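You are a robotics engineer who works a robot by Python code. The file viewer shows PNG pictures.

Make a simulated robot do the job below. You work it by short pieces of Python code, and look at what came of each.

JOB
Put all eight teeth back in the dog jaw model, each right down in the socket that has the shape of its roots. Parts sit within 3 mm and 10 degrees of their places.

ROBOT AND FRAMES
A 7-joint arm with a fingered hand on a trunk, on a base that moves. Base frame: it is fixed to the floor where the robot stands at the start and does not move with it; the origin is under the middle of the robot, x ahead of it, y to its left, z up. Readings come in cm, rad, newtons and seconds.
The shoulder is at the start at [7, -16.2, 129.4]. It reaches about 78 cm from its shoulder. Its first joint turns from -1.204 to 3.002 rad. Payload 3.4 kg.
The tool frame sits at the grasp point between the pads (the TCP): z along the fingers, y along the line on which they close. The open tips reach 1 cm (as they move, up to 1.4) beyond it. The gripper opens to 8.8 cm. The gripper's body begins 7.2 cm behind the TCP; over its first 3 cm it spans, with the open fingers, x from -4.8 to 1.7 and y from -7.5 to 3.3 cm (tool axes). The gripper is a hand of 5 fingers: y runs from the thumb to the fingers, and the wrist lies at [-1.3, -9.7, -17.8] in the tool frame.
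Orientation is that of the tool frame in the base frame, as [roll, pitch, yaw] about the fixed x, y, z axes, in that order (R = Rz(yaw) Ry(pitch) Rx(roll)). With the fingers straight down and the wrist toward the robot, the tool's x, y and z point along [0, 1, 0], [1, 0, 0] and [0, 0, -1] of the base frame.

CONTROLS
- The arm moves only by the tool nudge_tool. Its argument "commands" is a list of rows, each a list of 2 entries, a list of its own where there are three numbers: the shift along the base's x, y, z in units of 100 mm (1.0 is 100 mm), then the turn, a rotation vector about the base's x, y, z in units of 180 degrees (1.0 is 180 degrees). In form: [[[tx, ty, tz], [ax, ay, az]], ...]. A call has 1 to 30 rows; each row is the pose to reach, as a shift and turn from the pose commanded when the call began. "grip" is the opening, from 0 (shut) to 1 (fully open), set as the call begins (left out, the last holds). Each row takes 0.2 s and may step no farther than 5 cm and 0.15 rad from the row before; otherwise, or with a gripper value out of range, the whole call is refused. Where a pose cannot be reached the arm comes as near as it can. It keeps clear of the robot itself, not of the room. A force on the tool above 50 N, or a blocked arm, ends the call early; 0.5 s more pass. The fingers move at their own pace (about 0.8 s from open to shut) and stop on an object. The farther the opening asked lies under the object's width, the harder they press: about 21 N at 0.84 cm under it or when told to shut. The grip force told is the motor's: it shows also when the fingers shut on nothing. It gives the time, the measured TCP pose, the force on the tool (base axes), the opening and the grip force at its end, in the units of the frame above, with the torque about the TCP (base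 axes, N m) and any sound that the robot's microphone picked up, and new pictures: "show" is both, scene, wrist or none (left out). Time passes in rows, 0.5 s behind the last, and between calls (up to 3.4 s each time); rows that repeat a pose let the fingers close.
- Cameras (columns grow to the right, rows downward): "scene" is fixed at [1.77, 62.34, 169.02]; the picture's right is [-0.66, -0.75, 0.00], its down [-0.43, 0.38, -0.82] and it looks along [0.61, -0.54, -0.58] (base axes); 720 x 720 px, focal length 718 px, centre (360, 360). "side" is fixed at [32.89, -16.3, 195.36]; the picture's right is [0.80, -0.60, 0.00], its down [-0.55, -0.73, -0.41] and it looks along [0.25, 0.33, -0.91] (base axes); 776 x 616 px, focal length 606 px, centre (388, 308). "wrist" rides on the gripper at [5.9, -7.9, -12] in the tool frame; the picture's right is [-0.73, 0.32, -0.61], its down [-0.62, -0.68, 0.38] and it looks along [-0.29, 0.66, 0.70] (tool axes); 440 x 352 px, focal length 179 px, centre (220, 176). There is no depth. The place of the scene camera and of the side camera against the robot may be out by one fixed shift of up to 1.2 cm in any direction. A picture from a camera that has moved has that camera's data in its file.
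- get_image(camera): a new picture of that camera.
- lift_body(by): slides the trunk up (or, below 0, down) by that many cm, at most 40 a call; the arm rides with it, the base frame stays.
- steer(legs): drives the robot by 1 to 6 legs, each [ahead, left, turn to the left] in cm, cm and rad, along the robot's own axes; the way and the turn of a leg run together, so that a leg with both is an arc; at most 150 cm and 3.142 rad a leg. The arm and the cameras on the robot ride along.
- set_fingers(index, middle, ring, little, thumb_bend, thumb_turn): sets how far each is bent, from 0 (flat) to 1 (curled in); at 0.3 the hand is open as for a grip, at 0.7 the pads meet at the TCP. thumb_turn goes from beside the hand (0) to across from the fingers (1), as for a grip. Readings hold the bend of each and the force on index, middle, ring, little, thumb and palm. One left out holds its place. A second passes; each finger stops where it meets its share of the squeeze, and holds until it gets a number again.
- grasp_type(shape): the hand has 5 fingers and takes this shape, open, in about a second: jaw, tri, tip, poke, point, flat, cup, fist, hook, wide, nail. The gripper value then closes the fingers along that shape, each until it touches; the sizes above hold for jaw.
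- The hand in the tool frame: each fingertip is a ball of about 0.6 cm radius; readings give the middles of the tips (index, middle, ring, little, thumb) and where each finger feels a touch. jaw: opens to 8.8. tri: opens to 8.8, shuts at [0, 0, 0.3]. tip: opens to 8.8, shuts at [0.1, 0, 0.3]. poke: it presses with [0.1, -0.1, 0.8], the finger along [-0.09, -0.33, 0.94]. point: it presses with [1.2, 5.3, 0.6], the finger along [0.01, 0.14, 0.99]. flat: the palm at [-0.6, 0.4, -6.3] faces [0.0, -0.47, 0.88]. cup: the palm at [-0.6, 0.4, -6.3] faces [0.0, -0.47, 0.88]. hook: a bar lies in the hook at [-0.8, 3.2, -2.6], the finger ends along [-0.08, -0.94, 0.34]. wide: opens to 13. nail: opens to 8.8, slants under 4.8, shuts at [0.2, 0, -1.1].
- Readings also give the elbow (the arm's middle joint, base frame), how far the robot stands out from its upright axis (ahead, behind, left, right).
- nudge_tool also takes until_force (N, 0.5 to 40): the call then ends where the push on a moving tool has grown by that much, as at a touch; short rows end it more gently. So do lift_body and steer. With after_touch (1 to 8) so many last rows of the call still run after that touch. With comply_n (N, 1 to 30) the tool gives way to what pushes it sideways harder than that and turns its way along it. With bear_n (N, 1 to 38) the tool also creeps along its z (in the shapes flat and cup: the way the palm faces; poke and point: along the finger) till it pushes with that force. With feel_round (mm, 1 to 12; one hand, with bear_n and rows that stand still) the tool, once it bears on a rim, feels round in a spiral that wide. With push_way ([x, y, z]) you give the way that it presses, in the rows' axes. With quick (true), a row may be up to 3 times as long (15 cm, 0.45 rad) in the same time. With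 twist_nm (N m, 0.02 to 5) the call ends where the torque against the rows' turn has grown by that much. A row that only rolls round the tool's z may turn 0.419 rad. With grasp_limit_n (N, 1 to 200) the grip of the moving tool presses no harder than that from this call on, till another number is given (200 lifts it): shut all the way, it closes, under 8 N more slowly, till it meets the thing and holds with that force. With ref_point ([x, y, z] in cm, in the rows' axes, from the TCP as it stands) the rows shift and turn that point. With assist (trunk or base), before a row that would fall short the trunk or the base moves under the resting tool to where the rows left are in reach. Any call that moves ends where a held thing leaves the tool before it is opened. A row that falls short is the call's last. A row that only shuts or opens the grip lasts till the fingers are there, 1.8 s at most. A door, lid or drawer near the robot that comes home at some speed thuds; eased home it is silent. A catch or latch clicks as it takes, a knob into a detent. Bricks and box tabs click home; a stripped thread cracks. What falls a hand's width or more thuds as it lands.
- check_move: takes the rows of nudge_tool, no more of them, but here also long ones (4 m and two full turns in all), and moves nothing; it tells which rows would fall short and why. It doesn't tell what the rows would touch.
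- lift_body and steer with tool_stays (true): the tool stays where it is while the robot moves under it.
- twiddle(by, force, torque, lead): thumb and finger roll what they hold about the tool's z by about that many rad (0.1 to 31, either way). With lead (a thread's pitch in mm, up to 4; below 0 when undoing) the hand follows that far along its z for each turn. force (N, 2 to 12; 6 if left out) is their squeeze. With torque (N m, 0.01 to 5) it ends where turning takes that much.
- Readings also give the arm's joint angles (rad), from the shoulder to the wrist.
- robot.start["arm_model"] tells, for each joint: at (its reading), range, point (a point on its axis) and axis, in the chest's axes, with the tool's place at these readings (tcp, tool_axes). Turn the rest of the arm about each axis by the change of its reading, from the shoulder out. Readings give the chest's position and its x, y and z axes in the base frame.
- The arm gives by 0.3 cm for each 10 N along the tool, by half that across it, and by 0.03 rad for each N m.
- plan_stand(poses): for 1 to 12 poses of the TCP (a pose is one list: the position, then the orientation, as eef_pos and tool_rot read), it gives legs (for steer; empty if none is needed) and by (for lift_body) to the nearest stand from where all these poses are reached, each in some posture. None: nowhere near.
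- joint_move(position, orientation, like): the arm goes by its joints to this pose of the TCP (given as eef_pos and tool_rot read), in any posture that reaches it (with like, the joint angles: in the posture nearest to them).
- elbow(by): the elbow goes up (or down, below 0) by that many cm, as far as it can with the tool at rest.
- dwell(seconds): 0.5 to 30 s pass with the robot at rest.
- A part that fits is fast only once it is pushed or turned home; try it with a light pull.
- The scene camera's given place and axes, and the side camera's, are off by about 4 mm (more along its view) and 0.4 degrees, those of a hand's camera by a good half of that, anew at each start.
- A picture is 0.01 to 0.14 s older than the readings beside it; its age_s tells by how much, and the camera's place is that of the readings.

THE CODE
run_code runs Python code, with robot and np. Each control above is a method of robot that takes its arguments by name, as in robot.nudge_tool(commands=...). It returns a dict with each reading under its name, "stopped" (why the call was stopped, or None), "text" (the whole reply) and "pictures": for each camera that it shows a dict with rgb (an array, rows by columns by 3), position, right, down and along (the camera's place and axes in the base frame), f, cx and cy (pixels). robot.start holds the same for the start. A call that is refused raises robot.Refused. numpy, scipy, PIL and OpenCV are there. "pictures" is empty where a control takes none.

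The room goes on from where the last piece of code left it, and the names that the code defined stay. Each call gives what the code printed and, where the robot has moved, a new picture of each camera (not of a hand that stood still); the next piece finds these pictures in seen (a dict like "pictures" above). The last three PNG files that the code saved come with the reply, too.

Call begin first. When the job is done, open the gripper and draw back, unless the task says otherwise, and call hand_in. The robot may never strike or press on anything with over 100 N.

Request:
begin()

```text
The code runs in /workdir/runs/start0.
time: 0.0
eef_pos: [21.27, 17.0, 127.51]
tool_rot: [-3.141, -0.002, 1.572]
force: [-0.4, -0.3, 0.4]
moment: [0.04, -0.02, 0.02]
width: 8.79
finger_force: 0.0
shape: jaw
bend: [0.3, 0.3, 0.3, 0.3, 0.3, 0.97]
finger forces: [0.1, 0.1, 0.1, 0.0, 0.0, 0.0]
fingertips: [[0.5, 4.91, 0.21], [-0.92, 5.05, 0.31], [-2.26, 5.01, -0.04], [-3.62, 4.82, -1.64], [-0.06, -5.04, 0.07]]
joint angles: [2.658, -0.222, -1.454, 1.991, -1.169, 1.41, -0.935]
elbow: [20.23, -6.59, 155.72]
trunk travel left (down, up): [-78.1, 15.9]
robot x, y, heading: [0.22, -0.1, -0.005]
stands out: [27.7, 26.1, 26.1, 26.1]
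chest position: [0.09, 0.1, 129.41]
chest axes: [[1.0, 0.0, 0.0], [0.0, 1.0, 0.0002], [0.0, -0.0002, 1.0]]
at 0 s; pictures: scene, wrist, side
```

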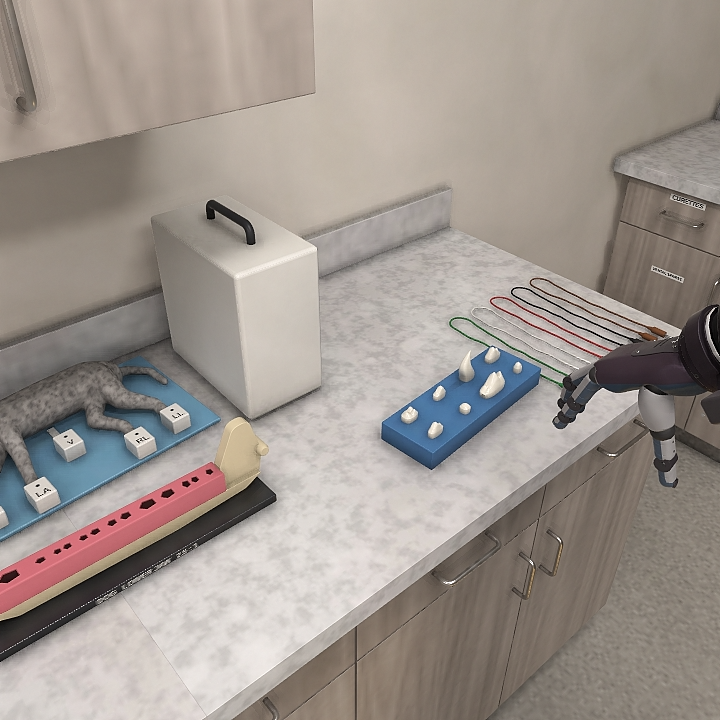

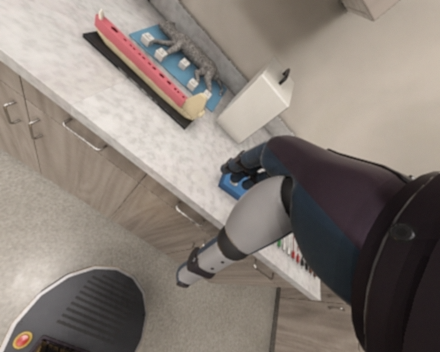

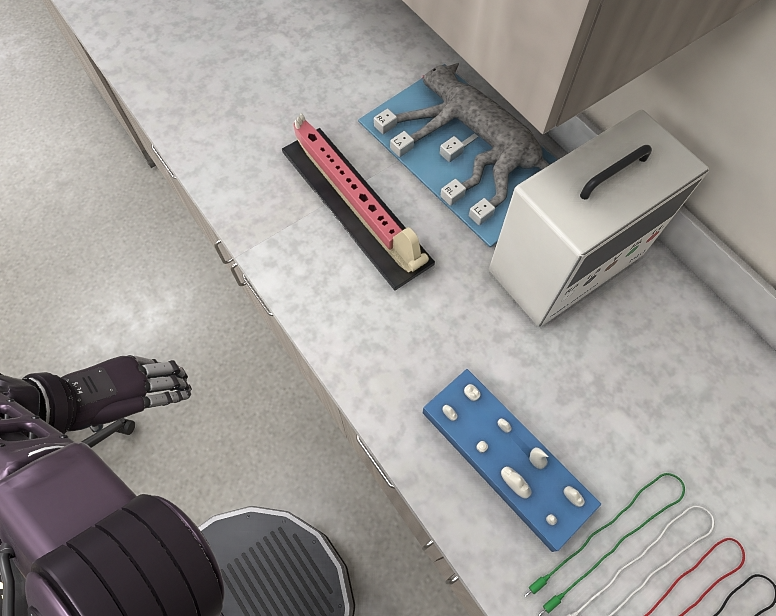

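```python
import numpy as np, cv2
from PIL import Image
print(robot.start.keys())
for k,v in robot.start.items():
    if k not in('pictures','text'): print(k,v)
P=robot.start['pictures']
for c in P:
    print(c,{k:v for k,v in P[c].items() if k!='rgb'})
def crop(p,x0,y0,x1,y1,s,name):
    im=p['rgb'] if isinstance(p,dict) else p
    c=np.ascontiguousarray(im[y0:y1,x0:x1])
    c=cv2.resize(c,None,fx=s,fy=s,interpolation=cv2.INTER_CUBIC)
    Image.fromarray(c).save(name)
crop(P['side'],270,100,450,300,5,'a.png')
crop(P['side'],410,355,615,560,5,'b.png')
crop(P['scene'],370,330,550,480,6,'c.png')
print([m for m in dir(robot) if not m.startswith('_')])
```

```text
dict_keys(['stopped', 'text', 'time', 'eef_pos', 'tool_rot', 'force', 'moment', 'width', 'finger_force', 'shape', 'bend', 'finger forces', 'fingertips', 'joint angles', 'elbow', 'trunk travel left (down, up)', 'robot x, y, heading', 'stands out', 'chest position', 'chest axes', 'pictures', 'arm_model'])
stopped None
time 0.0
eef_pos [21.27, 17.0, 127.51]
tool_rot [-3.141, -0.002, 1.572]
force [-0.4, -0.3, 0.4]
moment [0.04, -0.02, 0.02]
width 8.79
finger_force 0.0
shape jaw
bend [0.3, 0.3, 0.3, 0.3, 0.3, 0.97]
finger forces [0.1, 0.1, 0.1, 0.0, 0.0, 0.0]
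fingertips [[0.5, 4.91, 0.21], [-0.92, 5.05, 0.31], [-2.26, 5.01, -0.04], [-3.62, 4.82, -1.64], [-0.06, -5.04, 0.07]]
joint angles [2.658, -0.222, -1.454, 1.991, -1.169, 1.41, -0.935]
elbow [20.23, -6.59, 155.72]
trunk travel left (down, up) [-78.1, 15.9]
robot x, y, heading [0.22, -0.1, -0.005]
stands out [27.7, 26.1, 26.1, 26.1]
chest position [0.09, 0.1, 129.41]
chest axes [[1.0, 0.0, 0.0], [0.0, 1.0, 0.0002], [0.0, -0.0002, 1.0]]
arm_model {'at': [2.65901, -0.22218, -1.45316, 1.99107, -1.1692, 1.40988, -0.9355], 'range': [[-1.15192, 2.96706], [-0.40143, 2.56563], [-2.56563, 2.56563], [0.03491, 2.51327], [-2.86234, 2.86234], [-1.41372, 1.41372], [-3.00197, 3.00197]], 'point': [[7.0, -9.48, 0.0], [7.0, -16.14, 0.0], [11.2, -14.09, 8.01], [20.4, -6.56, 26.3], [18.23, 1.78, 24.37], [11.62, 15.88, 15.85], [14.93, 15.88, 11.46]], 'axis': [[0.0, -1.0, 0.0002], [0.8858, -0.0001, -0.4641], [0.4527, 0.2205, 0.8639], [-0.8676, -0.1144, 0.4839], [-0.3724, 0.7943, -0.48], [-0.6423, -0.5939, -0.4845], [0.6016, 0.001, -0.7988]], 'slides': [False, False, False, False, False, False, False], 'tcp': [21.3, 17.15, -1.93], 'tool_axes': [[-0.001, 1.0, 0.0005], [1.0, 0.001, -0.0003], [-0.0003, 0.0005, -1.0]]}
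scene {'position': array([  1.77,  62.34, 169.02]), 'right': array([-0.6633, -0.7484,  0.    ]), 'down': array([-0.4318,  0.3827, -0.8168]), 'along': array([ 0.6113, -0.5417, -0.577 ]), 'f': 718.3, 'cx': 360.0, 'cy': 360.0, 'age_s': 0.084}
wrist {'position': array([ 13.38,  22.99, 139.4 ]), 'right': array([ 0.323, -0.727,  0.606]), 'down': array([-0.6809, -0.6232, -0.3847]), 'along': array([ 0.6573, -0.2883, -0.6963]), 'f': 179.4, 'cx': 220.0, 'cy': 176.0, 'age_s': 0.016}
side {'position': array([ 32.89, -16.3 , 195.36]), 'right': array([ 0.8014, -0.5981,  0.    ]), 'down': array([-0.5454, -0.7309, -0.4103]), 'along': array([ 0.2454,  0.3288, -0.9119]), 'f': 605.7, 'cx': 388.0, 'cy': 308.0, 'age_s': 0.073}
['Refused', 'start']
at 0 s; pictures: a.png, b.png, c.png
```

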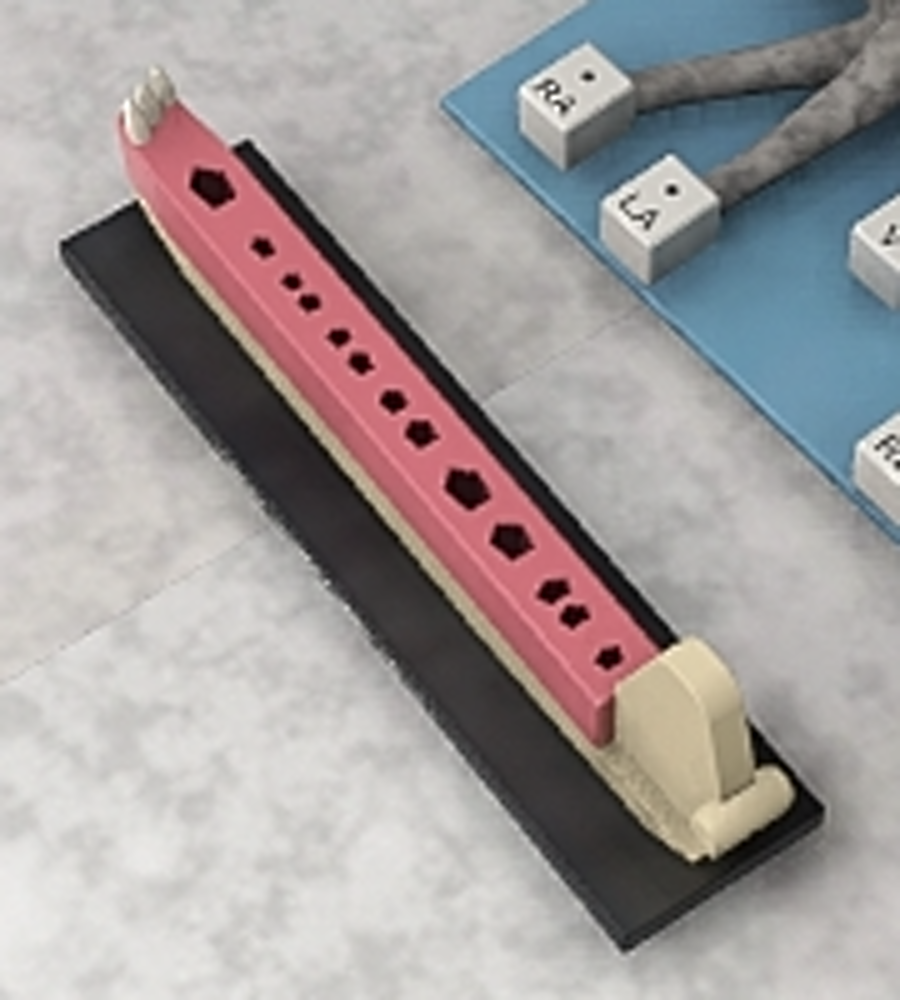

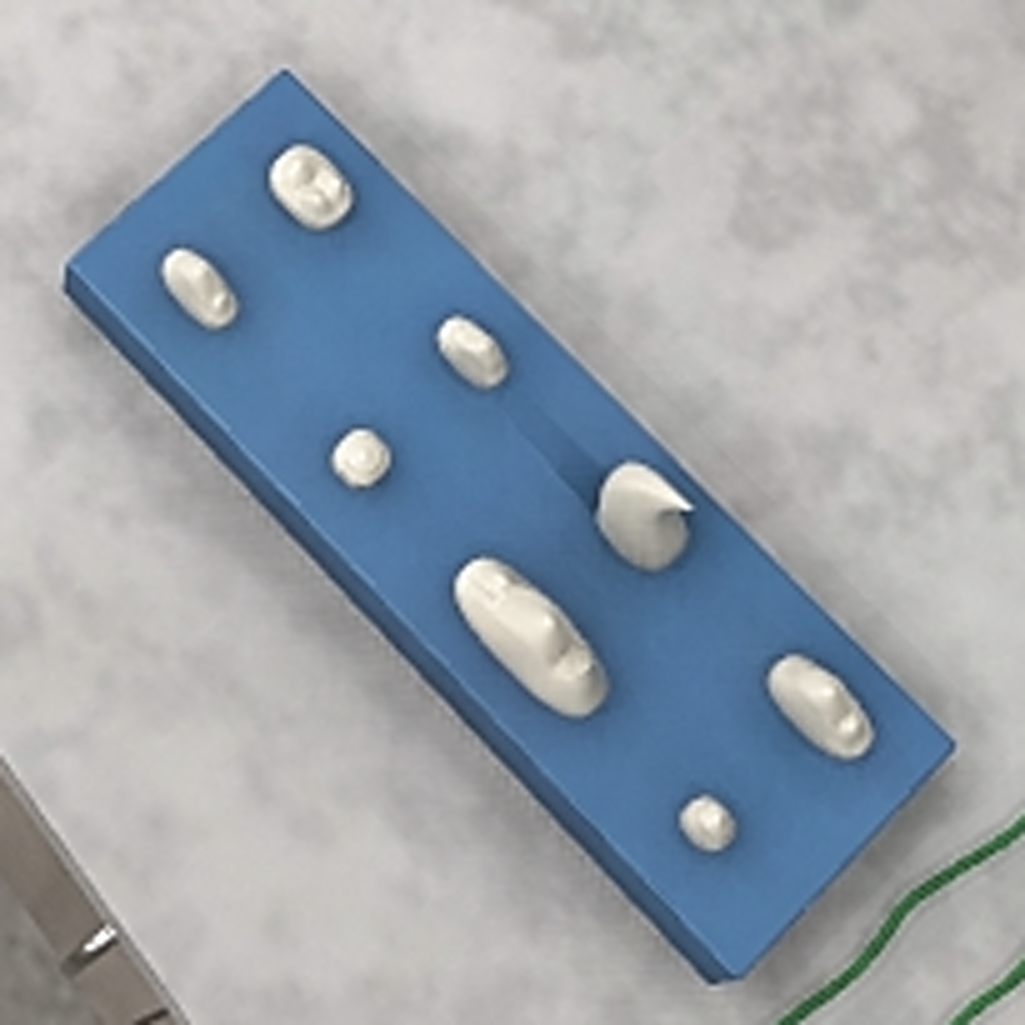

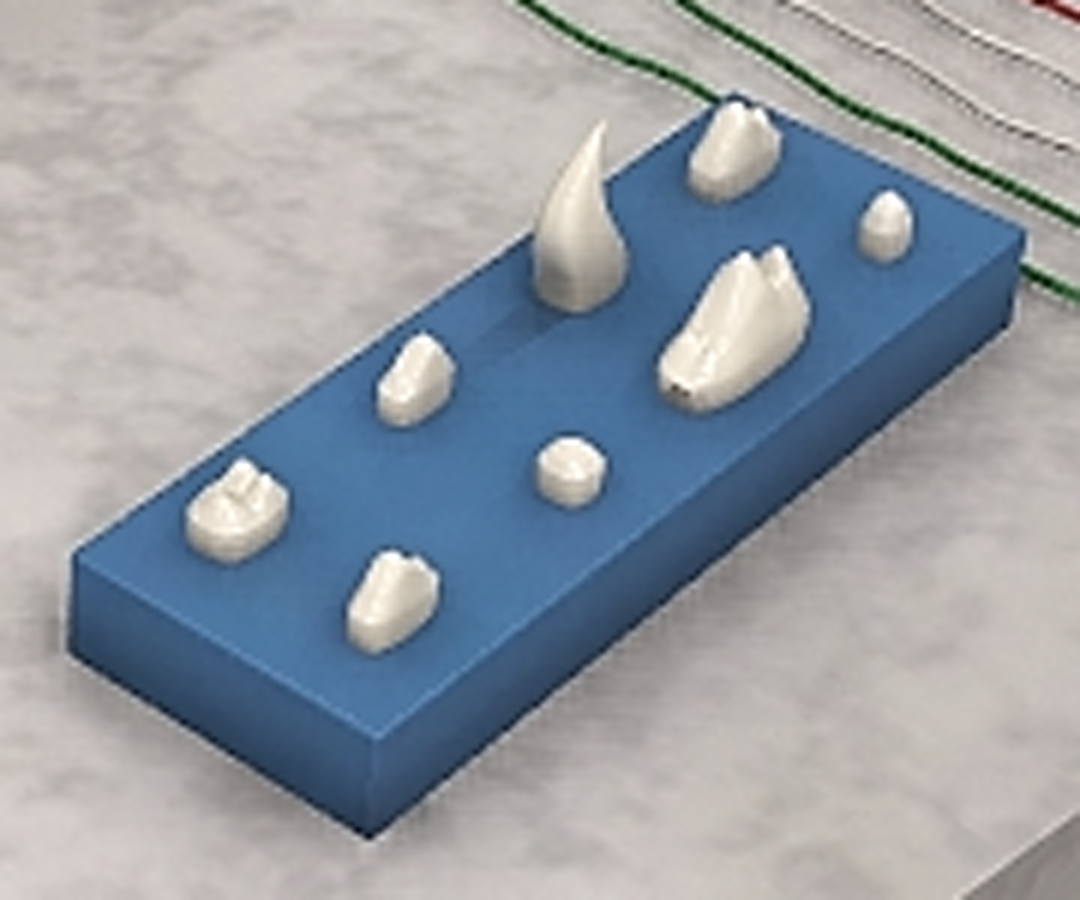

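```python
def ray(p,u,v):
    d=np.array(p['along'])+(u-p['cx'])/p['f']*np.array(p['right'])+(v-p['cy'])/p['f']*np.array(p['down'])
    return np.array(p['position'],float),d/np.linalg.norm(d)
def proj(p,X):
    d=np.asarray(X,float)-np.array(p['position'])
    z=d@np.array(p['along'])
    return np.stack([p['cx']+p['f']*(d@np.array(p['right']))/z,p['cy']+p['f']*(d@np.array(p['down']))/z],-1)
def tri(obs):
    A=np.zeros((3,3));b=np.zeros(3)
    for p,u,v in obs:
        o,d=ray(p,u,v);M=np.eye(3)-np.outer(d,d);A+=M;b+=M@o
    X=np.linalg.solve(A,b)
    return X,[np.round(proj(p,X)-[u,v],1) for p,u,v in obs]
def onz(p,u,v,z):
    o,d=ray(p,u,v);return o+d*(z-o[2])/d[2]
S,D=P['scene'],P['side']
pairs={'blkA':((370+75/6,330+553/6),(410+285/5,355+68/5)),
'blkB':((370+375/6,330+738/6),(410+66/5,355+266/5)),
'blkC':((370+1027/6,330+232/6),(410+737/5,355+980/5)),
'blkD':((370+733/6,330+92/6),(410+957/5,355+745/5)),
'canine tip':((370+603/6,330+120/6),(410+694/5,355+509/5)),
}
for k,(a,b) in pairs.items():
    print(k,*tri([(S,*a),(D,*b)]))
crop(S,0,400,290,670,4,'a.png')
```

```text
blkA [63.88329016  2.33226979 96.00948429] [array([1.2, 0.7]), array([ 0.5, -1.1])]
blkB [53.70635118  1.45239944 95.88963869] [array([2.2, 1.1]), array([ 0.9, -2. ])]
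blkC [ 56.33401446 -28.39323146  95.70484505] [array([1.3, 0.5]), array([ 0.7, -1.5])]
blkD [ 66.59272109 -27.49028756  95.80311928] [array([1.2, 0.6]), array([ 0.6, -1.4])]
canine tip [ 63.26764244 -17.07729513 101.20604573] [array([1.3, 0.7]), array([ 0.7, -1.5])]
at 0 s; pictures: a.png
```

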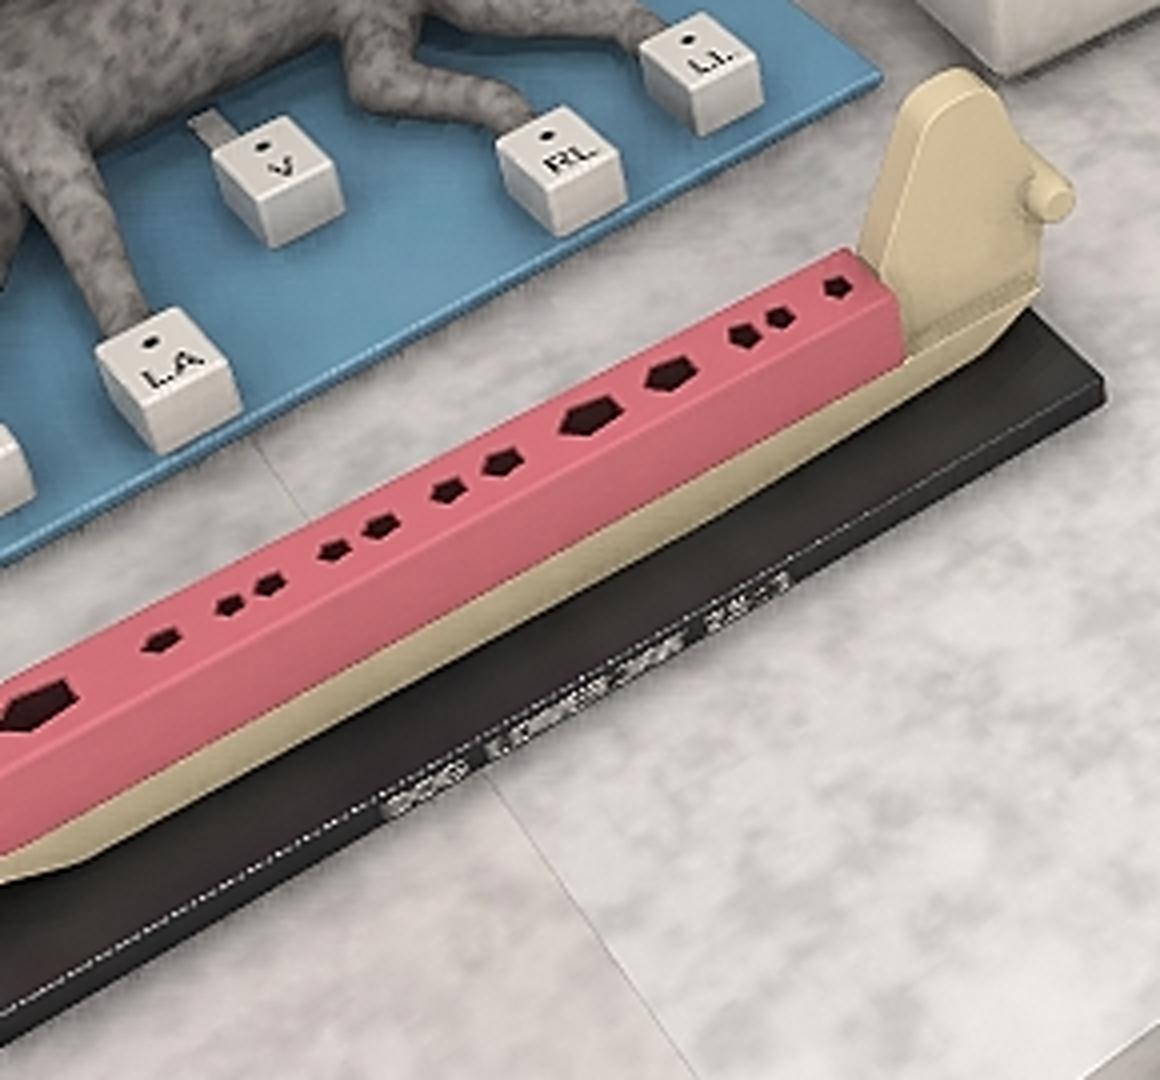

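```python
def grab(cam,n=1):
    ims=[]
    for i in range(n):
        r=robot.get_image(camera=cam); p=r['pictures'][cam]; ims.append(p['rgb'].astype(np.float32))
    p=dict(p); p['f32']=np.mean(ims,0); p['rgb']=np.clip(p['f32']+.5,0,255).astype(np.uint8)
    return p
S0=grab('scene',6); D0=grab('side',6)
print(S0['position'],D0['position'])
hs=[(35,705),(160,640),(230,605),(270,584),(334,550),(381,526),(448,490),(503,463),(590,415),(670,374),(743,335),(779,318),(837,287)]
hd=[(212,186),(262,246),(292,281),(310,301),(339,337),(360,362),(392,401),(421,433),(467,489),(511,540),(553,591),(574,615),(610,657)]
H=[]
for a,b in zip(hs,hd):
    X,e=tri([(S0,a[0]/4,400+a[1]/4),(D0,270+b[0]/5,100+b[1]/5)]);H.append(X);print(np.round(X,2),e)
H=np.array(H)
def rect(p,z,x0,x1,y0,y1,res=0.02):
    # top view: columns = -y , rows = -x
    ys=np.arange(y1,y0,-res); xs=np.arange(x1,x0,-res)
    Y,X=np.meshgrid(ys,xs)
    uv=proj(p,np.stack([X,Y,np.full_like(X,z)],-1)).astype(np.float32)
    return cv2.remap(p['rgb'],uv[...,0]-.5,uv[...,1]-.5,cv2.INTER_CUBIC)
z=H[:,2].mean()
a=rect(D0,z,H[:,0].min()-3,H[:,0].max()+3,H[:,1].min()-3,H[:,1].max()+6,0.025)
b=rect(S0,z,H[:,0].min()-3,H[:,0].max()+3,H[:,1].min()-3,H[:,1].max()+6,0.025)
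Image.fromarray(np.vstack([a,b])).save('a.png')
a=rect(D0,96.5,52,68,-30,4,0.025)
Image.fromarray(a).save('b.png')
```

```text
[  1.77  62.34 169.02] [ 32.89 -16.3  195.36]
[69.06 57.11 99.87] [array([2.5, 1.5]), array([ 0.3, -1.7])]
[68.98 53.47 99.87] [array([2.3, 1.5]), array([ 0.4, -1.7])]
[68.96 51.37 99.82] [array([2.1, 1.3]), array([ 0.4, -1.6])]
[68.96 50.14 99.82] [array([2. , 1.3]), array([ 0.3, -1.5])]
[68.93 48.09 99.8 ] [array([2.1, 1.4]), array([ 0.4, -1.6])]
[68.87 46.6  99.82] [array([2. , 1.3]), array([ 0.4, -1.5])]
[68.82 44.38 99.85] [array([2.1, 1.3]), array([ 0.4, -1.6])]
[68.86 42.54 99.75] [array([1.8, 1.2]), array([ 0.4, -1.4])]
[68.82 39.45 99.76] [array([2.1, 1.4]), array([ 0.5, -1.7])]
[68.78 36.6  99.75] [array([1.8, 1.2]), array([ 0.5, -1.5])]
[68.73 33.86 99.75] [array([2. , 1.3]), array([ 0.5, -1.7])]
[68.71 32.54 99.72] [array([1.7, 1.1]), array([ 0.5, -1.4])]
[68.68 30.29 99.74] [array([1.6, 1.1]), array([ 0.5, -1.4])]
at 0 s; pictures: a.png, b.png
```

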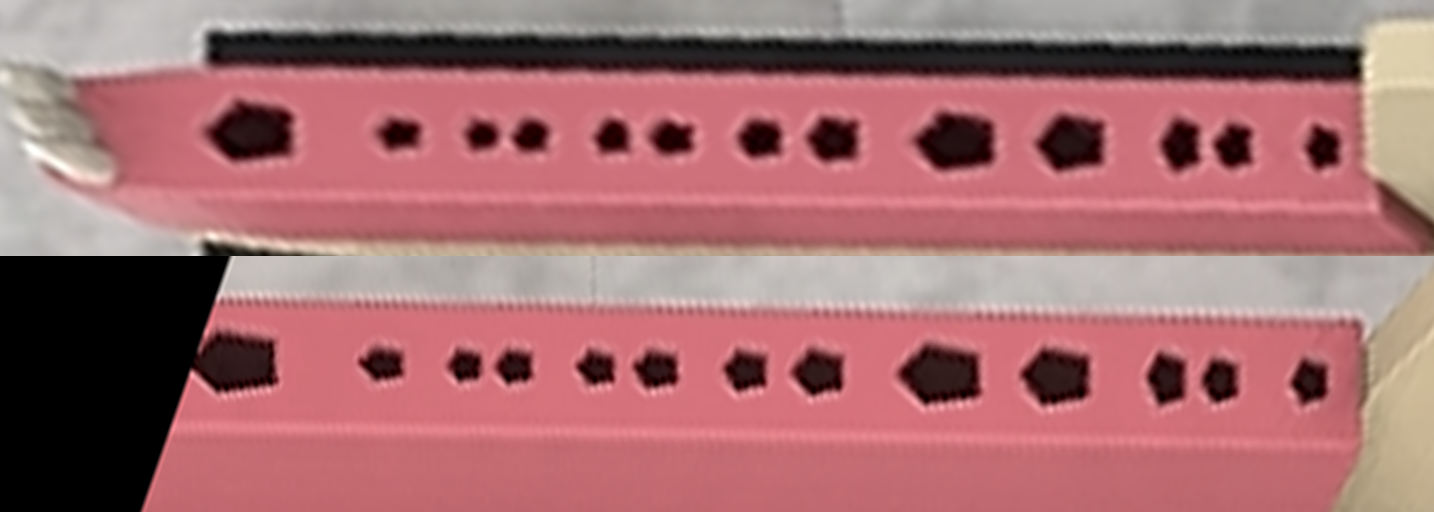

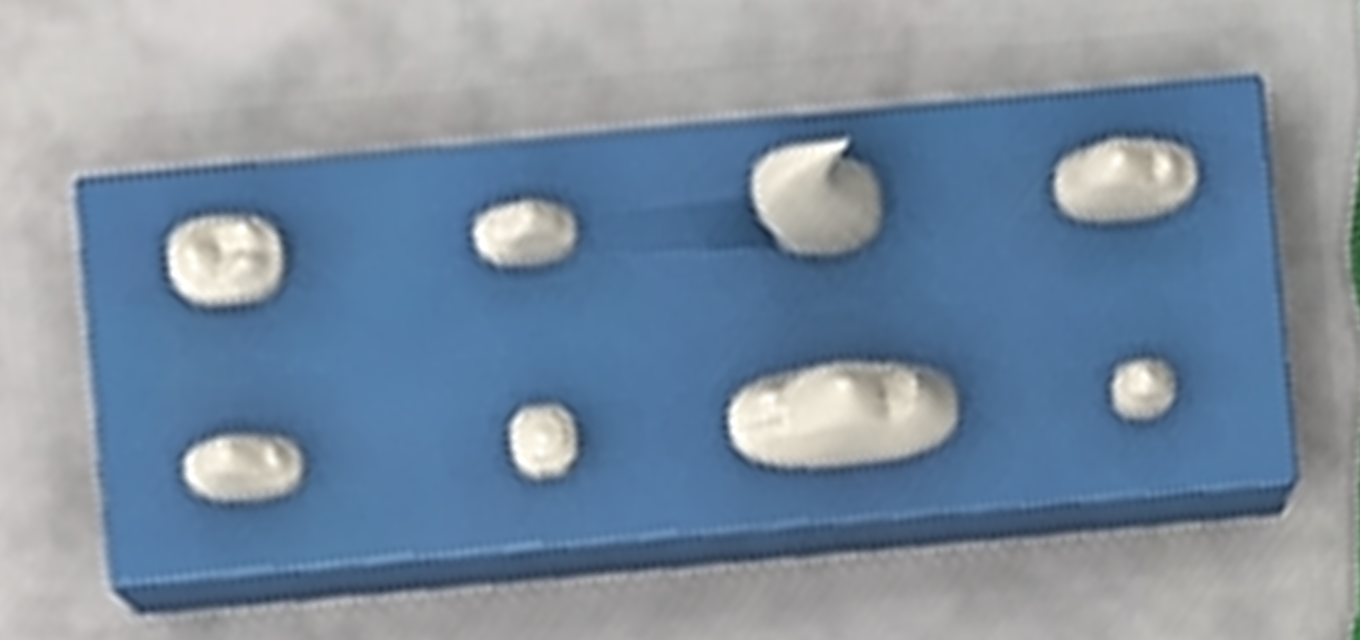

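```python
print('blk bottom',tri([(S0,370+372/6,330+838/6),(D0,410+66/5,355+290/5)]))
print('plate corner',tri([(S0,1103/4,400+378/4),(D0,270+624/5,100+945/5)]))
for uv in [(245,255),(300,345),(400,495),(470,600)]:
    print('edge',onz(D0,*uv,92).round(1))
for uv in [(207,712),(400,565),(600,425)]:
    print('edgeS',onz(S0,*uv,92).round(1))
print('ecg top corner',tri([(S0,236,277),(D0,523,183)]),tri([(S0,317,247),(D0,578,259)]))
print('ecg bottom',onz(D0,541,325,92),onz(D0,490,268,92))
print('ramus top',tri([(S0,950/4,400+72/4),(D0,270+690/5,100+655/5)]))
print('cabinet corner',tri([(S0,315,92),(D0,545,133)]))
from scipy.spatial.transform import Rotation as Rot
base=[np.pi,0,np.pi/2]
poses=[[55,-24,97]+base,[64,-24,97]+base,[55,-1,97]+base,[69,57,101]+base,[69,30,101]+base,[69,57,110]+base]
r=robot.plan_stand(poses=poses);print(r['text'])
poses+= [[56,-17,97,np.pi,0,-np.pi/2],[62,-1,97,np.pi,0,-np.pi/2]]
r=robot.plan_stand(poses=poses);print(r['text'])
```

```text
blk bottom (array([53.78949731,  1.33975596, 92.42250355]), [array([1.4, 0.7]), array([ 0.6, -1.3])])
plate corner (array([63.90891141, 22.89522875, 93.88958992]), [array([2.4, 1.5]), array([ 0.8, -2.1])])
edge [45.2 46.7 92. ]
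edge [43.4 24.6 92. ]
edge [42.1 -7.2 92. ]
edge [ 41.4 -26.   92. ]
edgeS [44.4 47.  92. ]
edgeS [44.7 17.3 92. ]
edgeS [ 43.3 -27.2  92. ]
ecg top corner (array([ 81.92510303,  15.34110982, 119.38699282]), [array([-1.4, -1. ]), array([-0.5,  1.5])]) (array([ 79.9585748 ,   1.23773583, 119.74765852]), [array([2.7, 2. ]), array([ 1.2, -3.4])])
ecg bottom [81.30363986  1.29639943 92.        ] [81.52945794 15.98209043 92.        ]
ramus top (array([ 68.2179269 ,  25.23931605, 106.82028045]), [array([1.2, 0.8]), array([ 0.4, -1.2])])
cabinet corner (array([ 71.20848723,   7.86155303, 145.71400227]), [array([0.5, 0.6]), array([ 0.3, -0.9])])
legs: [[15.0, 22.5, 0.0], [0.0, 0.0, 1.047]]
by: -10.0
legs: [[15.0, 15.0, 0.0], [0.0, 0.0, 1.047]]
by: 0.0
at 0 s; pictures: scene, wrist, side
```

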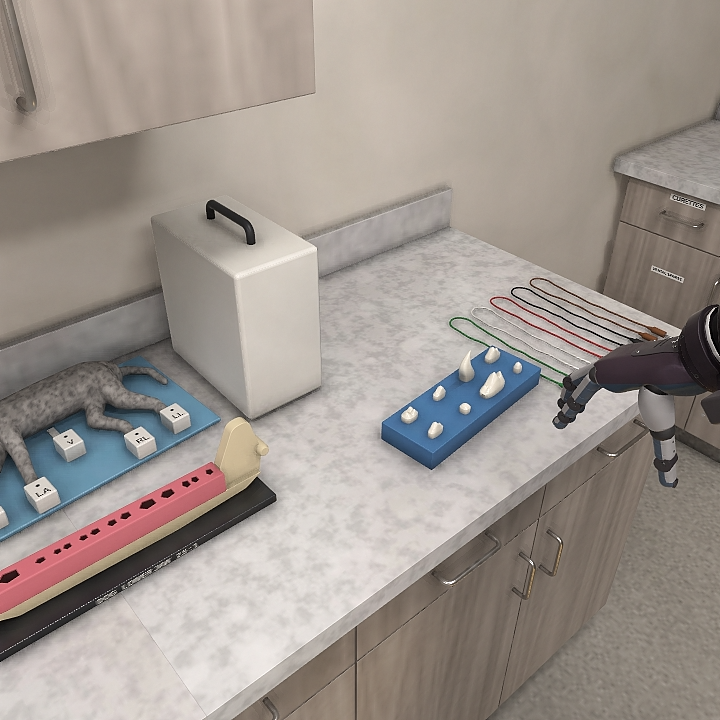

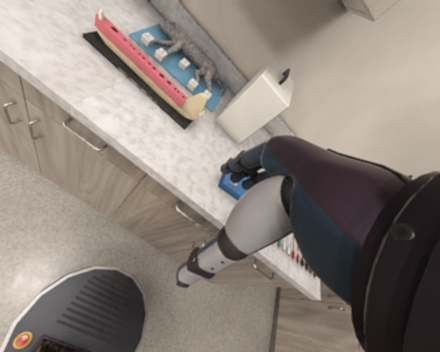

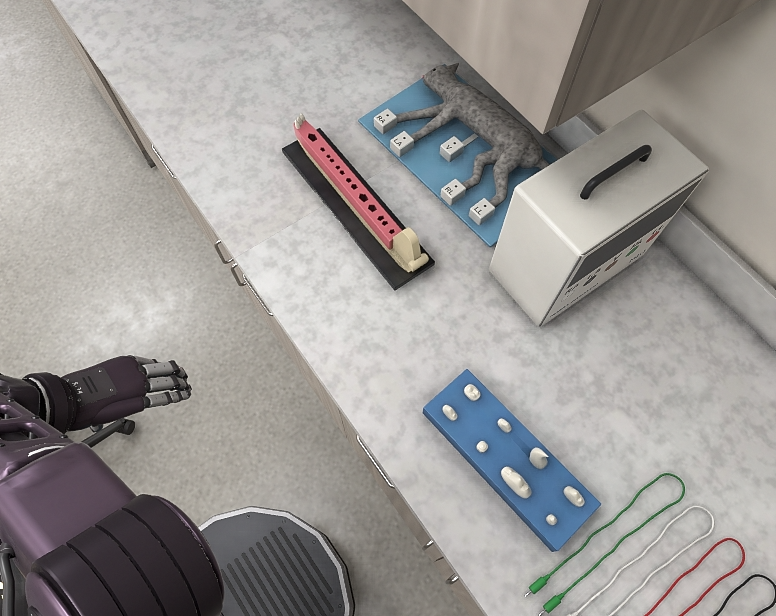

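```python
AM=robot.start['arm_model']
q0=np.array(AM['at']);RNG=np.array(AM['range']);PT=np.array(AM['point']);AX=np.array(AM['axis']);AX/=np.linalg.norm(AX,axis=1)[:,None]
T0p=np.array(AM['tcp']);T0R=np.array(AM['tool_axes']).T
def rodr(a,t):
    K=np.array([[0,-a[2],a[1]],[a[2],0,-a[0]],[-a[1],a[0],0]]);return np.eye(3)+np.sin(t)*K+(1-np.cos(t))*K@K
def fk(q):
    R=np.eye(3);t=np.zeros(3);pts=[];axs=[]
    for i in range(7):
        pts.append(R@PT[i]+t);axs.append(R@AX[i])
        Ri=rodr(AX[i],q[i]-q0[i]);ti=PT[i]-Ri@PT[i]
        t=R@ti+t;R=R@Ri
    return R@T0p+t,R@T0R,np.array(pts),np.array(axs)
def ik(p,R,qs,it=60,marg=0.08):
    q=np.array(qs,float)
    for k in range(it):
        pp,RR,pts,axs=fk(q)
        e=np.r_[(p-pp)/20,cv2.Rodrigues(R@RR.T)[0].ravel()]
        if np.linalg.norm(e)<1e-3: return q,True
        J=np.vstack([np.cross(axs,pp-pts).T/20,axs.T])
        dq=J.T@np.linalg.solve(J@J.T+1e-3*np.eye(6),e)
        m=np.abs(dq).max()
        if m>.4:dq*=.4/m
        q=np.clip(q+dq,RNG[:,0]+marg,RNG[:,1]-marg)
    return q,False
def Ryaw(deg): # 0 = wrist toward the robot(-x)
    return Rot.from_euler('xyz',[np.pi,0,np.pi/2+np.radians(deg)]).as_matrix()
rng=np.random.default_rng(0)
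def best(p,R,stand,n=12):
    bx,by,h,cz=stand
    Rc=rodr([0,0,1],h);c=np.array([bx,by,cz])
    out=[]
    for i in range(n):
        q,ok=ik(Rc.T@(np.array(p)-c),Rc.T@R,rng.uniform(RNG[:,0],RNG[:,1]))
        if ok:
            pts=fk(q)[2]@Rc.T+c
            out.append((np.min(np.minimum(q-RNG[:,0],RNG[:,1]-q)),q,pts))
    out.sort(key=lambda a:-a[0])
    return out
import time
t=time.time()
for stand in [(13,15,1.047,129.4),(13,15,0.6,135),(13,25,0.3,135),(13,15,1.047,140)]:
    print(stand)
    for p,yw in [([55,-24,97],0),([64,-24,97],0),([55,-1,97],0),([69,57,101],0),([69,30,101],0),([56,-17,97],180),([62,-1,97],180),([69,38,101],180)]:
        o=best(p,Ryaw(yw),stand)
        print('  ',p,yw,len(o),(round(o[0][0],2),o[0][1].round(2),o[0][2][3].round(0)) if o else None)
print(time.time()-t)
```

```text
(13, 15, 1.047, 129.4)
   [55, -24, 97] 0 3 (np.float64(0.19), array([-0.9 ,  0.11,  1.73,  1.62, -1.93,  1.22,  2.62]), array([ 24., -11., 111.]))
   [64, -24, 97] 0 6 (np.float64(0.21), array([ 2.75,  1.5 ,  1.05,  1.4 , -1.1 , -1.21, -2.14]), array([ 57.,  -4., 130.]))
   [55, -1, 97] 0 5 (np.float64(0.08), array([-0.78, -0.06,  1.29,  2.42, -2.48,  1.32, -2.92]), array([ 21.,  -6., 107.]))
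   [69, 57, 101] 0 4 (np.float64(0.21), array([ 1.6 ,  0.48, -2.1 ,  1.02,  1.18, -1.2 ,  1.79]), array([ 55.,  32., 129.]))
   [69, 30, 101] 0 3 (np.float64(0.08), array([ 2.01,  1.35, -2.49,  2.06, -2.38,  1.3 , -1.15]), array([ 61.,   6., 131.]))
   [56, -17, 97] 180 8 (np.float64(0.39), array([-0.54,  1.85, -1.53,  1.38,  0.14,  1.02, -0.76]), array([ 58.,   0., 134.]))
   [62, -1, 97] 180 5 (np.float64(0.37), array([-0.64,  2.02, -0.96,  1.51, -0.12,  1.04, -0.2 ]), array([ 59.,   5., 137.]))
   [69, 38, 101] 180 0 None
(13, 15, 0.6, 135)
   [55, -24, 97] 0 7 (np.float64(0.38), array([-0.77,  0.39,  1.15,  1.76,  1.03, -1.04, -0.3 ]), array([ 21., -16., 114.]))
   [64, -24, 97] 0 6 (np.float64(0.76), array([-0.28,  1.8 , -1.22,  1.52,  1.89,  0.46,  0.41]), array([ 47., -18., 139.]))
   [55, -1, 97] 0 0 None
   [69, 57, 101] 0 0 None
   [69, 30, 101] 0 3 (np.float64(0.13), array([ 1.4 ,  0.7 , -1.91,  1.69, -2.44,  1.29, -1.25]), array([ 58.,   5., 130.]))
   [56, -17, 97] 180 3 (np.float64(0.18), array([ 1.57,  0.66,  2.39,  1.37,  0.63,  1.08, -0.88]), array([ 59.,   2., 133.]))
   [62, -1, 97] 180 4 (np.float64(0.08), array([ 1.51,  0.23,  2.29,  1.33, -2.21, -1.33,  2.46]), array([ 57.,  15., 131.]))
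   [69, 38, 101] 180 0 None
(13, 25, 0.3, 135)
   [55, -24, 97] 0 8 (np.float64(0.37), array([-0.51,  0.73,  0.89,  1.43,  1.14, -1.05, -0.51]), array([ 23., -12., 115.]))
   [64, -24, 97] 0 5 (np.float64(0.69), array([-0.47,  1.31,  0.06,  1.1 ,  1.85, -0.48, -0.45]), array([ 32., -17., 127.]))
   [55, -1, 97] 0 3 (np.float64(0.1), array([-0.36,  0.33,  0.57,  2.16,  0.48, -1.31,  0.03]), array([ 20.,  -2., 107.]))
   [69, 57, 101] 0 0 None
   [69, 30, 101] 0 3 (np.float64(0.2), array([ 1.38,  0.59, -1.87,  1.7 , -2.49,  1.21, -1.41]), array([ 54.,   5., 129.]))
   [56, -17, 97] 180 2 (np.float64(0.08), array([ 1.49,  0.59,  2.49,  0.94,  0.44,  1.27, -0.76]), array([ 53.,   1., 131.]))
   [62, -1, 97] 180 0 None
   [69, 38, 101] 180 0 None
(13, 15, 1.047, 140)
   [55, -24, 97] 0 3 (np.float64(0.23), array([ 2.18,  1.81,  1.79,  1.35, -1.02, -1.19, -2.46]), array([ 52.,  -8., 134.]))
   [64, -24, 97] 0 3 (np.float64(0.08), array([1.8 , 1.84, 2.49, 1.1 , 1.83, 0.82, 0.85]), array([ 51.,  -9., 136.]))
   [55, -1, 97] 0 3 (np.float64(0.2), array([-0.53,  1.61, -1.28,  2.12,  2.61,  1.21, -0.08]), array([ 57.,  -3., 138.]))
   [69, 57, 101] 0 8 (np.float64(0.41), array([ 1.35,  0.32, -2.16,  0.67, -1.93,  0.99, -1.37]), array([ 51.,  34., 132.]))
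   [69, 30, 101] 0 6 (np.float64(0.26), array([ 1.39,  1.23, -2.15,  1.85,  0.55, -1.15,  2.18]), array([ 61.,   9., 136.]))
   [56, -17, 97] 180 5 (np.float64(0.4), array([-0.68,  1.53, -1.14,  1.07, -0.12,  1.01, -0.52]), array([ 56.,  -4., 136.]))
   [62, -1, 97] 180 6 (np.float64(0.08), array([ 1.18,  0.76,  2.41,  1.23,  1.09,  1.33, -0.85]), array([ 59.,  18., 130.]))
   [69, 38, 101] 180 0 None
11.77414083480835
at 0 s; pictures: none, as the robot has not moved
```

```python
# zero-configuration geometry
pz,Rz,ptsz,axz=fk(np.zeros(7))
print(pz.round(2));print(Rz.round(3));print(ptsz.round(2));print(axz.round(3))
```

```text
[  4.04 -14.89 -77.04]
[[-0.     0.799 -0.602]
 [ 1.    -0.    -0.   ]
 [-0.    -0.602 -0.799]]
[[  7.    -9.48   0.  ]
 [  7.   -16.14   0.  ]
 [  7.   -16.14  -9.27]
 [  9.85 -16.15 -30.9 ]
 [  7.   -16.14 -39.26]
 [  7.   -16.14 -57.01]
 [  7.01 -16.15 -62.51]]
[[ 0. -1.  0.]
 [-1. -0.  0.]
 [-0. -0. -1.]
 [-0. -1.  0.]
 [ 0. -0. -1.]
 [ 0. -1.  0.]
 [ 0. -0. -1.]]
at 0 s; pictures: none, as the robot has not moved
```

```python
SH=np.array([7,-16.14,0]);EL=np.array([9.85,-16.14,-30.9])-SH;WR=np.array([7,-16.14,-57.01])-SH
WT=Rz.T@(WR+SH-pz)
def Rv(ax,t):
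    ax=np.array(ax,float);K=np.array([[0,-ax[2],ax[1]],[ax[2],0,-ax[0]],[-ax[1],ax[0],0]])
    t=np.asarray(t)[...,None,None];return np.eye(3)+np.sin(t)*K+(1-np.cos(t))*(K@K)
q4s=np.linspace(0.25,2.51,300);d4=np.linalg.norm(EL+Rv([0,-1,0],q4s)@(WR-EL),axis=1)
PSI=np.linspace(-np.pi,np.pi,72,endpoint=False)
def aik(p,R):
    w=p+R@WT-SH;d=np.linalg.norm(w)
    if d>d4[0] or d<d4[-1]: return np.zeros((0,7)),np.zeros((0,3))
    q4=np.interp(-d,-d4,q4s);R4=Rv([0,-1,0],q4);w0=EL+R4@(WR-EL)
    a=w0/np.linalg.norm(w0);b=w/d;c=np.cross(a,b)
    R0=Rv(c/np.linalg.norm(c),np.arctan2(np.linalg.norm(c),a@b))
    Rs=Rv(b,PSI)@R0
    e=Rot.from_matrix(Rs).as_euler('YXZ');qa=-e
    qb=np.stack([qa[:,0]+np.pi,np.pi-qa[:,1],qa[:,2]+np.pi],1)
    Rw=np.transpose(Rs@R4,(0,2,1))@(R@Rz.T)
    e=-Rot.from_matrix(Rw).as_euler('ZYZ');e2=np.stack([e[:,0]+np.pi,-e[:,1],e[:,2]+np.pi],1)
    Q=np.vstack([np.c_[s,np.full(len(PSI),q4),ww] for s in(qa,qb) for ww in (e,e2)])
    Q=(Q+np.pi)%(2*np.pi)-np.pi
    return Q,np.tile(Rs@EL+SH,(4,1))
def score(p,R,stand,full=False):
    bx,by,h,cz=stand;Rc=rodr([0,0,1],h);c=np.array([bx,by,cz])
    Q,E=aik(Rc.T@(np.array(p)-c),Rc.T@R)
    if len(Q)==0:return (-1,None,None) if full else -1
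    m=np.minimum(Q-RNG[:,0],RNG[:,1]-Q);m[:,3]=np.minimum(Q[:,3]-.45,2.6-Q[:,3]);m=m.min(1)
    E=E@Rc.T+c
    m[E[:,2]<112]=-1
    i=m.argmax()
    return (m[i],Q[i],E[i]) if full else m[i]
import warnings;warnings.filterwarnings('ignore')
print(score([64,-24,97],Ryaw(0),(13,15,.6,135),True))
tests=[([55,-24,97],0),([64,-24,97],0),([55,-1,97],0),([62,-1,97],0),([69,57,101],0),([69,30,101],0),([69,43,101],0)]
res=[]
for bx in(8,13):
  for by in range(0,41,5):
    for h in np.arange(0,1.6,.26):
        for cz in (120,125,130,135,140,144):
            s=[score(p,Ryaw(y),(bx,by,h,cz)) for p,y in tests]
            res.append((min(s),bx,by,round(h,2),cz,np.round(s,2)))
res.sort(key=lambda a:-a[0])
for r in res[:15]:print(r,[round(score(p,Ryaw(180),r[1:5]),2) for p in ([56,-17,97],[62,-1,97],[55,-9,97],[56,-24,97])])
```

```text
(np.float64(0.7808896198937929), array([ 0.30630137,  1.78474038, -1.63800214,  1.51843685,  1.86148547,
        0.31506827,  0.2917767 ]), array([ 44.18946262, -20.53506336, 138.54808344]))
(np.float64(0.29424274381663684), 13, 25, np.float64(0.52), 135, array([0.75, 0.6 , 0.43, 0.63, 0.33, 0.31, 0.29])) [np.float64(0.14), np.float64(0.13), np.float64(0.26), -1]
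(np.float64(0.27581480578513906), 8, 25, np.float64(0.78), 130, array([0.35, 0.3 , 0.48, 0.58, 0.36, 0.28, 0.28])) [np.float64(-0.04), np.float64(0.05), np.float64(0.24), -1]
(np.float64(0.2745967738314518), 13, 20, np.float64(1.04), 140, array([0.36, 0.27, 0.32, 0.44, 0.35, 0.28, 0.29])) [np.float64(0.25), np.float64(0.29), np.float64(0.51), -1]
(np.float64(0.273595772507315), 8, 15, np.float64(1.3), 135, array([0.3 , 0.27, 0.3 , 0.43, 0.46, 0.62, 0.43])) [np.float64(0.04), np.float64(0.14), np.float64(0.3), -1]
(np.float64(0.27309717617542945), 8, 30, np.float64(0.52), 120, array([0.57, 0.27, 0.44, 0.59, 0.3 , 0.29, 0.29])) [np.float64(-0.25), np.float64(-0.15), np.float64(0.04), -1]
(np.float64(0.27212497716683215), 13, 25, np.float64(0.52), 130, array([0.67, 0.74, 0.31, 0.51, 0.33, 0.27, 0.3 ])) [np.float64(0.2), np.float64(0.15), np.float64(0.3), np.float64(-0.01)]
(np.float64(0.25517294453775774), 8, 20, np.float64(0.78), 125, array([0.54, 0.66, 0.27, 0.48, 0.29, 0.26, 0.26])) [np.float64(0.11), np.float64(0.08), np.float64(0.28), np.float64(-0.11)]
(np.float64(0.25148414761323945), 13, 30, np.float64(0.52), 130, array([0.62, 0.38, 0.44, 0.64, 0.3 , 0.25, 0.28])) [np.float64(0.08), np.float64(0.13), np.float64(0.27), -1]
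(np.float64(0.2451450220712461), 13, 30, np.float64(0.52), 120, array([0.52, 0.57, 0.3 , 0.51, 0.28, 0.32, 0.25])) [np.float64(0.03), np.float64(0.07), np.float64(0.23), -1]
(np.float64(0.24138103672978967), 8, 25, np.float64(0.52), 120, array([0.44, 0.67, 0.31, 0.56, 0.24, 0.27, 0.29])) [np.float64(-0.07), np.float64(-0.09), np.float64(0.11), -1]
(np.float64(0.23700813346983285), 13, 25, np.float64(0.78), 135, array([0.32, 0.41, 0.45, 0.44, 0.3 , 0.24, 0.24])) [np.float64(0.17), np.float64(0.16), np.float64(0.41), -1]
(np.float64(0.23670745276391308), 13, 15, np.float64(1.04), 135, array([0.31, 0.36, 0.3 , 0.34, 0.33, 0.24, 0.24])) [np.float64(0.42), np.float64(0.39), np.float64(0.59), np.float64(0.23)]
(np.float64(0.23457608000026609), 8, 25, np.float64(0.78), 125, array([0.36, 0.44, 0.4 , 0.56, 0.3 , 0.4 , 0.23])) [np.float64(-0.03), np.float64(0.03), np.float64(0.21), -1]
(np.float64(0.23139583390706653), 13, 20, np.float64(0.78), 135, array([0.36, 0.6 , 0.36, 0.54, 0.35, 0.23, 0.27])) [np.float64(0.31), np.float64(0.17), np.float64(0.46), np.float64(0.11)]
(np.float64(0.2304398157400671), 13, 20, np.float64(1.04), 135, array([0.28, 0.41, 0.31, 0.42, 0.31, 0.31, 0.23])) [np.float64(0.05), np.float64(0.35), np.float64(0.52), -1]
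at 0 s; pictures: none, as the robot has not moved
```

```python
r=robot.lift_body(by=5.6)
r=robot.steer(legs=[[12.5,20,0],[0,0,0.85]]);print(r['text'])
```

```text
time: 5.1
eef_pos: [13.82, 47.19, 133.05]
tool_rot: [3.141, 0.0, 2.415]
force: [0.3, 0.6, -0.1]
moment: [-0.01, -0.03, -0.02]
width: 8.79
finger_force: 0.0
shape: jaw
bend: [0.3, 0.3, 0.3, 0.3, 0.3, 0.97]
finger forces: [0.1, 0.0, 0.0, 0.0, 0.0, 0.0]
fingertips: [[0.5, 4.91, 0.21], [-0.92, 5.05, 0.31], [-2.26, 5.01, -0.04], [-3.62, 4.82, -1.64], [-0.06, -5.04, 0.07]]
joint angles: [2.662, -0.22, -1.45, 1.986, -1.164, 1.414, -0.942]
elbow: [30.9, 30.66, 161.08]
trunk travel left (down, up): [-83.4, 10.6]
robot x, y, heading: [12.41, 20.28, 0.847]
stands out: [27.7, 26.1, 26.1, 26.1]
chest position: [12.5, 20.01, 134.75]
chest axes: [[0.6644, 0.7474, 0.0], [-0.7474, 0.6644, 0.0], [0.0, 0.0, 1.0]]
at 5 s; pictures: scene, wrist, side
```

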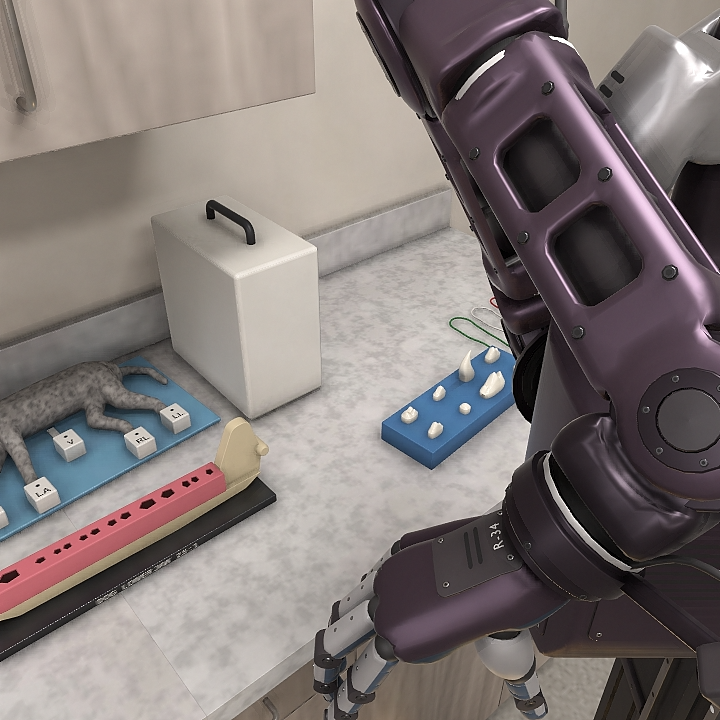

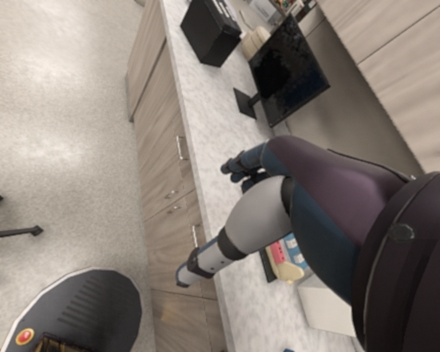

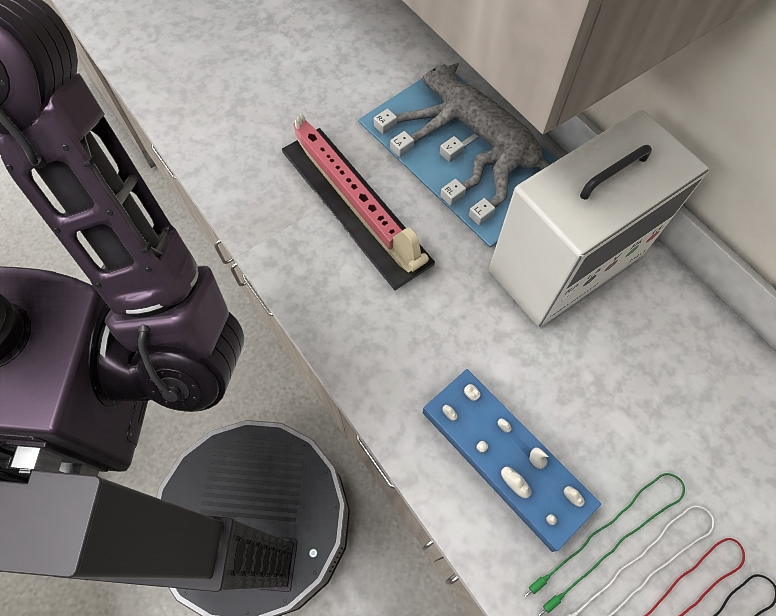

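```python
ST={'r':r}
def upd(r):
    ST['r']=r;return r
def pose(r=None):
    r=r or ST['r'];return np.array(r['eef_pos'],float),Rot.from_euler('xyz',r['tool_rot']).as_matrix()
def brief(r=None):
    r=r or ST['r'];p,R=pose(r)
    rv=np.degrees(Rot.from_matrix(R@Ryaw(0).T).as_rotvec())
    print('t',r['time'],'p',p,'rv',rv.round(1),'F',r['force'],'w',r['width'],'ff',r['finger forces'],'q',np.round(r['joint angles'],2).tolist(),'cz',r['chest position'][2],'STOP:'+str(r['stopped']) if r['stopped'] else '')
def rows_to(p,R=None,step=3.0,astep=0.1,ease=True):
    p0,R0=pose();d=np.array(p,float)-p0
    rv=Rot.from_matrix(R@R0.T).as_rotvec() if R is not None else np.zeros(3)
    n=max(1,int(np.ceil(max(np.linalg.norm(d)/step,np.linalg.norm(rv)/astep))))
    return [[(d*s/10).tolist(),(rv*s/np.pi).tolist()] for s in np.arange(1,n+1)/n]
def move(p,R=None,step=3.0,astep=0.1,show='none',quiet=False,**kw):
    while True:
        rows=rows_to(p,R,step,astep)
        r=upd(robot.nudge_tool(commands=rows[:30],show=show,**kw))
        if len(rows)<=30 or r['stopped']:break
    if not quiet or r['stopped']:brief()
    return r
def shift(d,rv=(0,0,0),step=1.0,astep=0.08,hold=0,show='none',quiet=False,**kw):
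    d=np.array(d,float);rv=np.array(rv,float)
    n=max(1,int(np.ceil(max(np.linalg.norm(d)/step,np.linalg.norm(rv)/astep)-1e-9)))
    rows=[[(d*s/10).tolist(),(rv*s/np.pi).tolist()] for s in np.arange(1,n+1)/n]
    rows+= [rows[-1]]*hold
    r=upd(robot.nudge_tool(commands=rows,show=show,**kw))
    if not quiet or r['stopped']:brief()
    return r
def chk(p,R=None):
    print(robot.check_move(commands=rows_to(p,R,4.5,.14)[:30])['text'])
chk([52,42,118],Ryaw(0))
for p in ([52,42,118],[69,43,103],[69,57,103],[69,30,103],[60,15,112],[55,-1,97],[64,-24,97]):
    print(p,[np.round(a,2) for a in score(p,Ryaw(0),(12.5,20,.844,134.75),True)])
```

```text
every row is in reach
fingertips at the last pose, as now bent (base frame): [[57.0, 42.7, 117.8], [57.1, 41.3, 117.7], [57.1, 39.9, 118.0], [56.9, 38.5, 119.6], [47.1, 42.1, 117.9]]
[52, 42, 118] [np.float64(0.11), array([ 2.32,  0.44, -2.43,  2.28,  1.39, -1.31,  2.51]), array([ 52.74,  23.67, 152.79])]
[69, 43, 103] [np.float64(0.24), array([ 1.72,  0.71, -2.32,  1.65,  0.94, -1.14,  2.1 ]), array([ 59.55,  20.76, 136.57])]
[69, 57, 103] [np.float64(0.31), array([ 1.58,  0.26, -2.25,  0.99,  1.25, -1.07,  1.83]), array([ 53.85,  33.31, 133.29])]
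[69, 30, 103] [np.float64(0.21), array([ 1.77,  1.16, -2.36,  1.99,  0.68, -1.19,  2.04]), array([ 59.32,   7.05, 135.58])]
Traceback (most recent call last):
  File "code9", line 35, in <module>
    print(p,[np.round(a,2) for a in score(p,Ryaw(0),(12.5,20,.844,134.75),True)])
             ~~~~~~~~^^^^^
TypeError: unsupported operand type(s) for *: 'NoneType' and 'float'
at 5 s; pictures: scene, wrist, side
```

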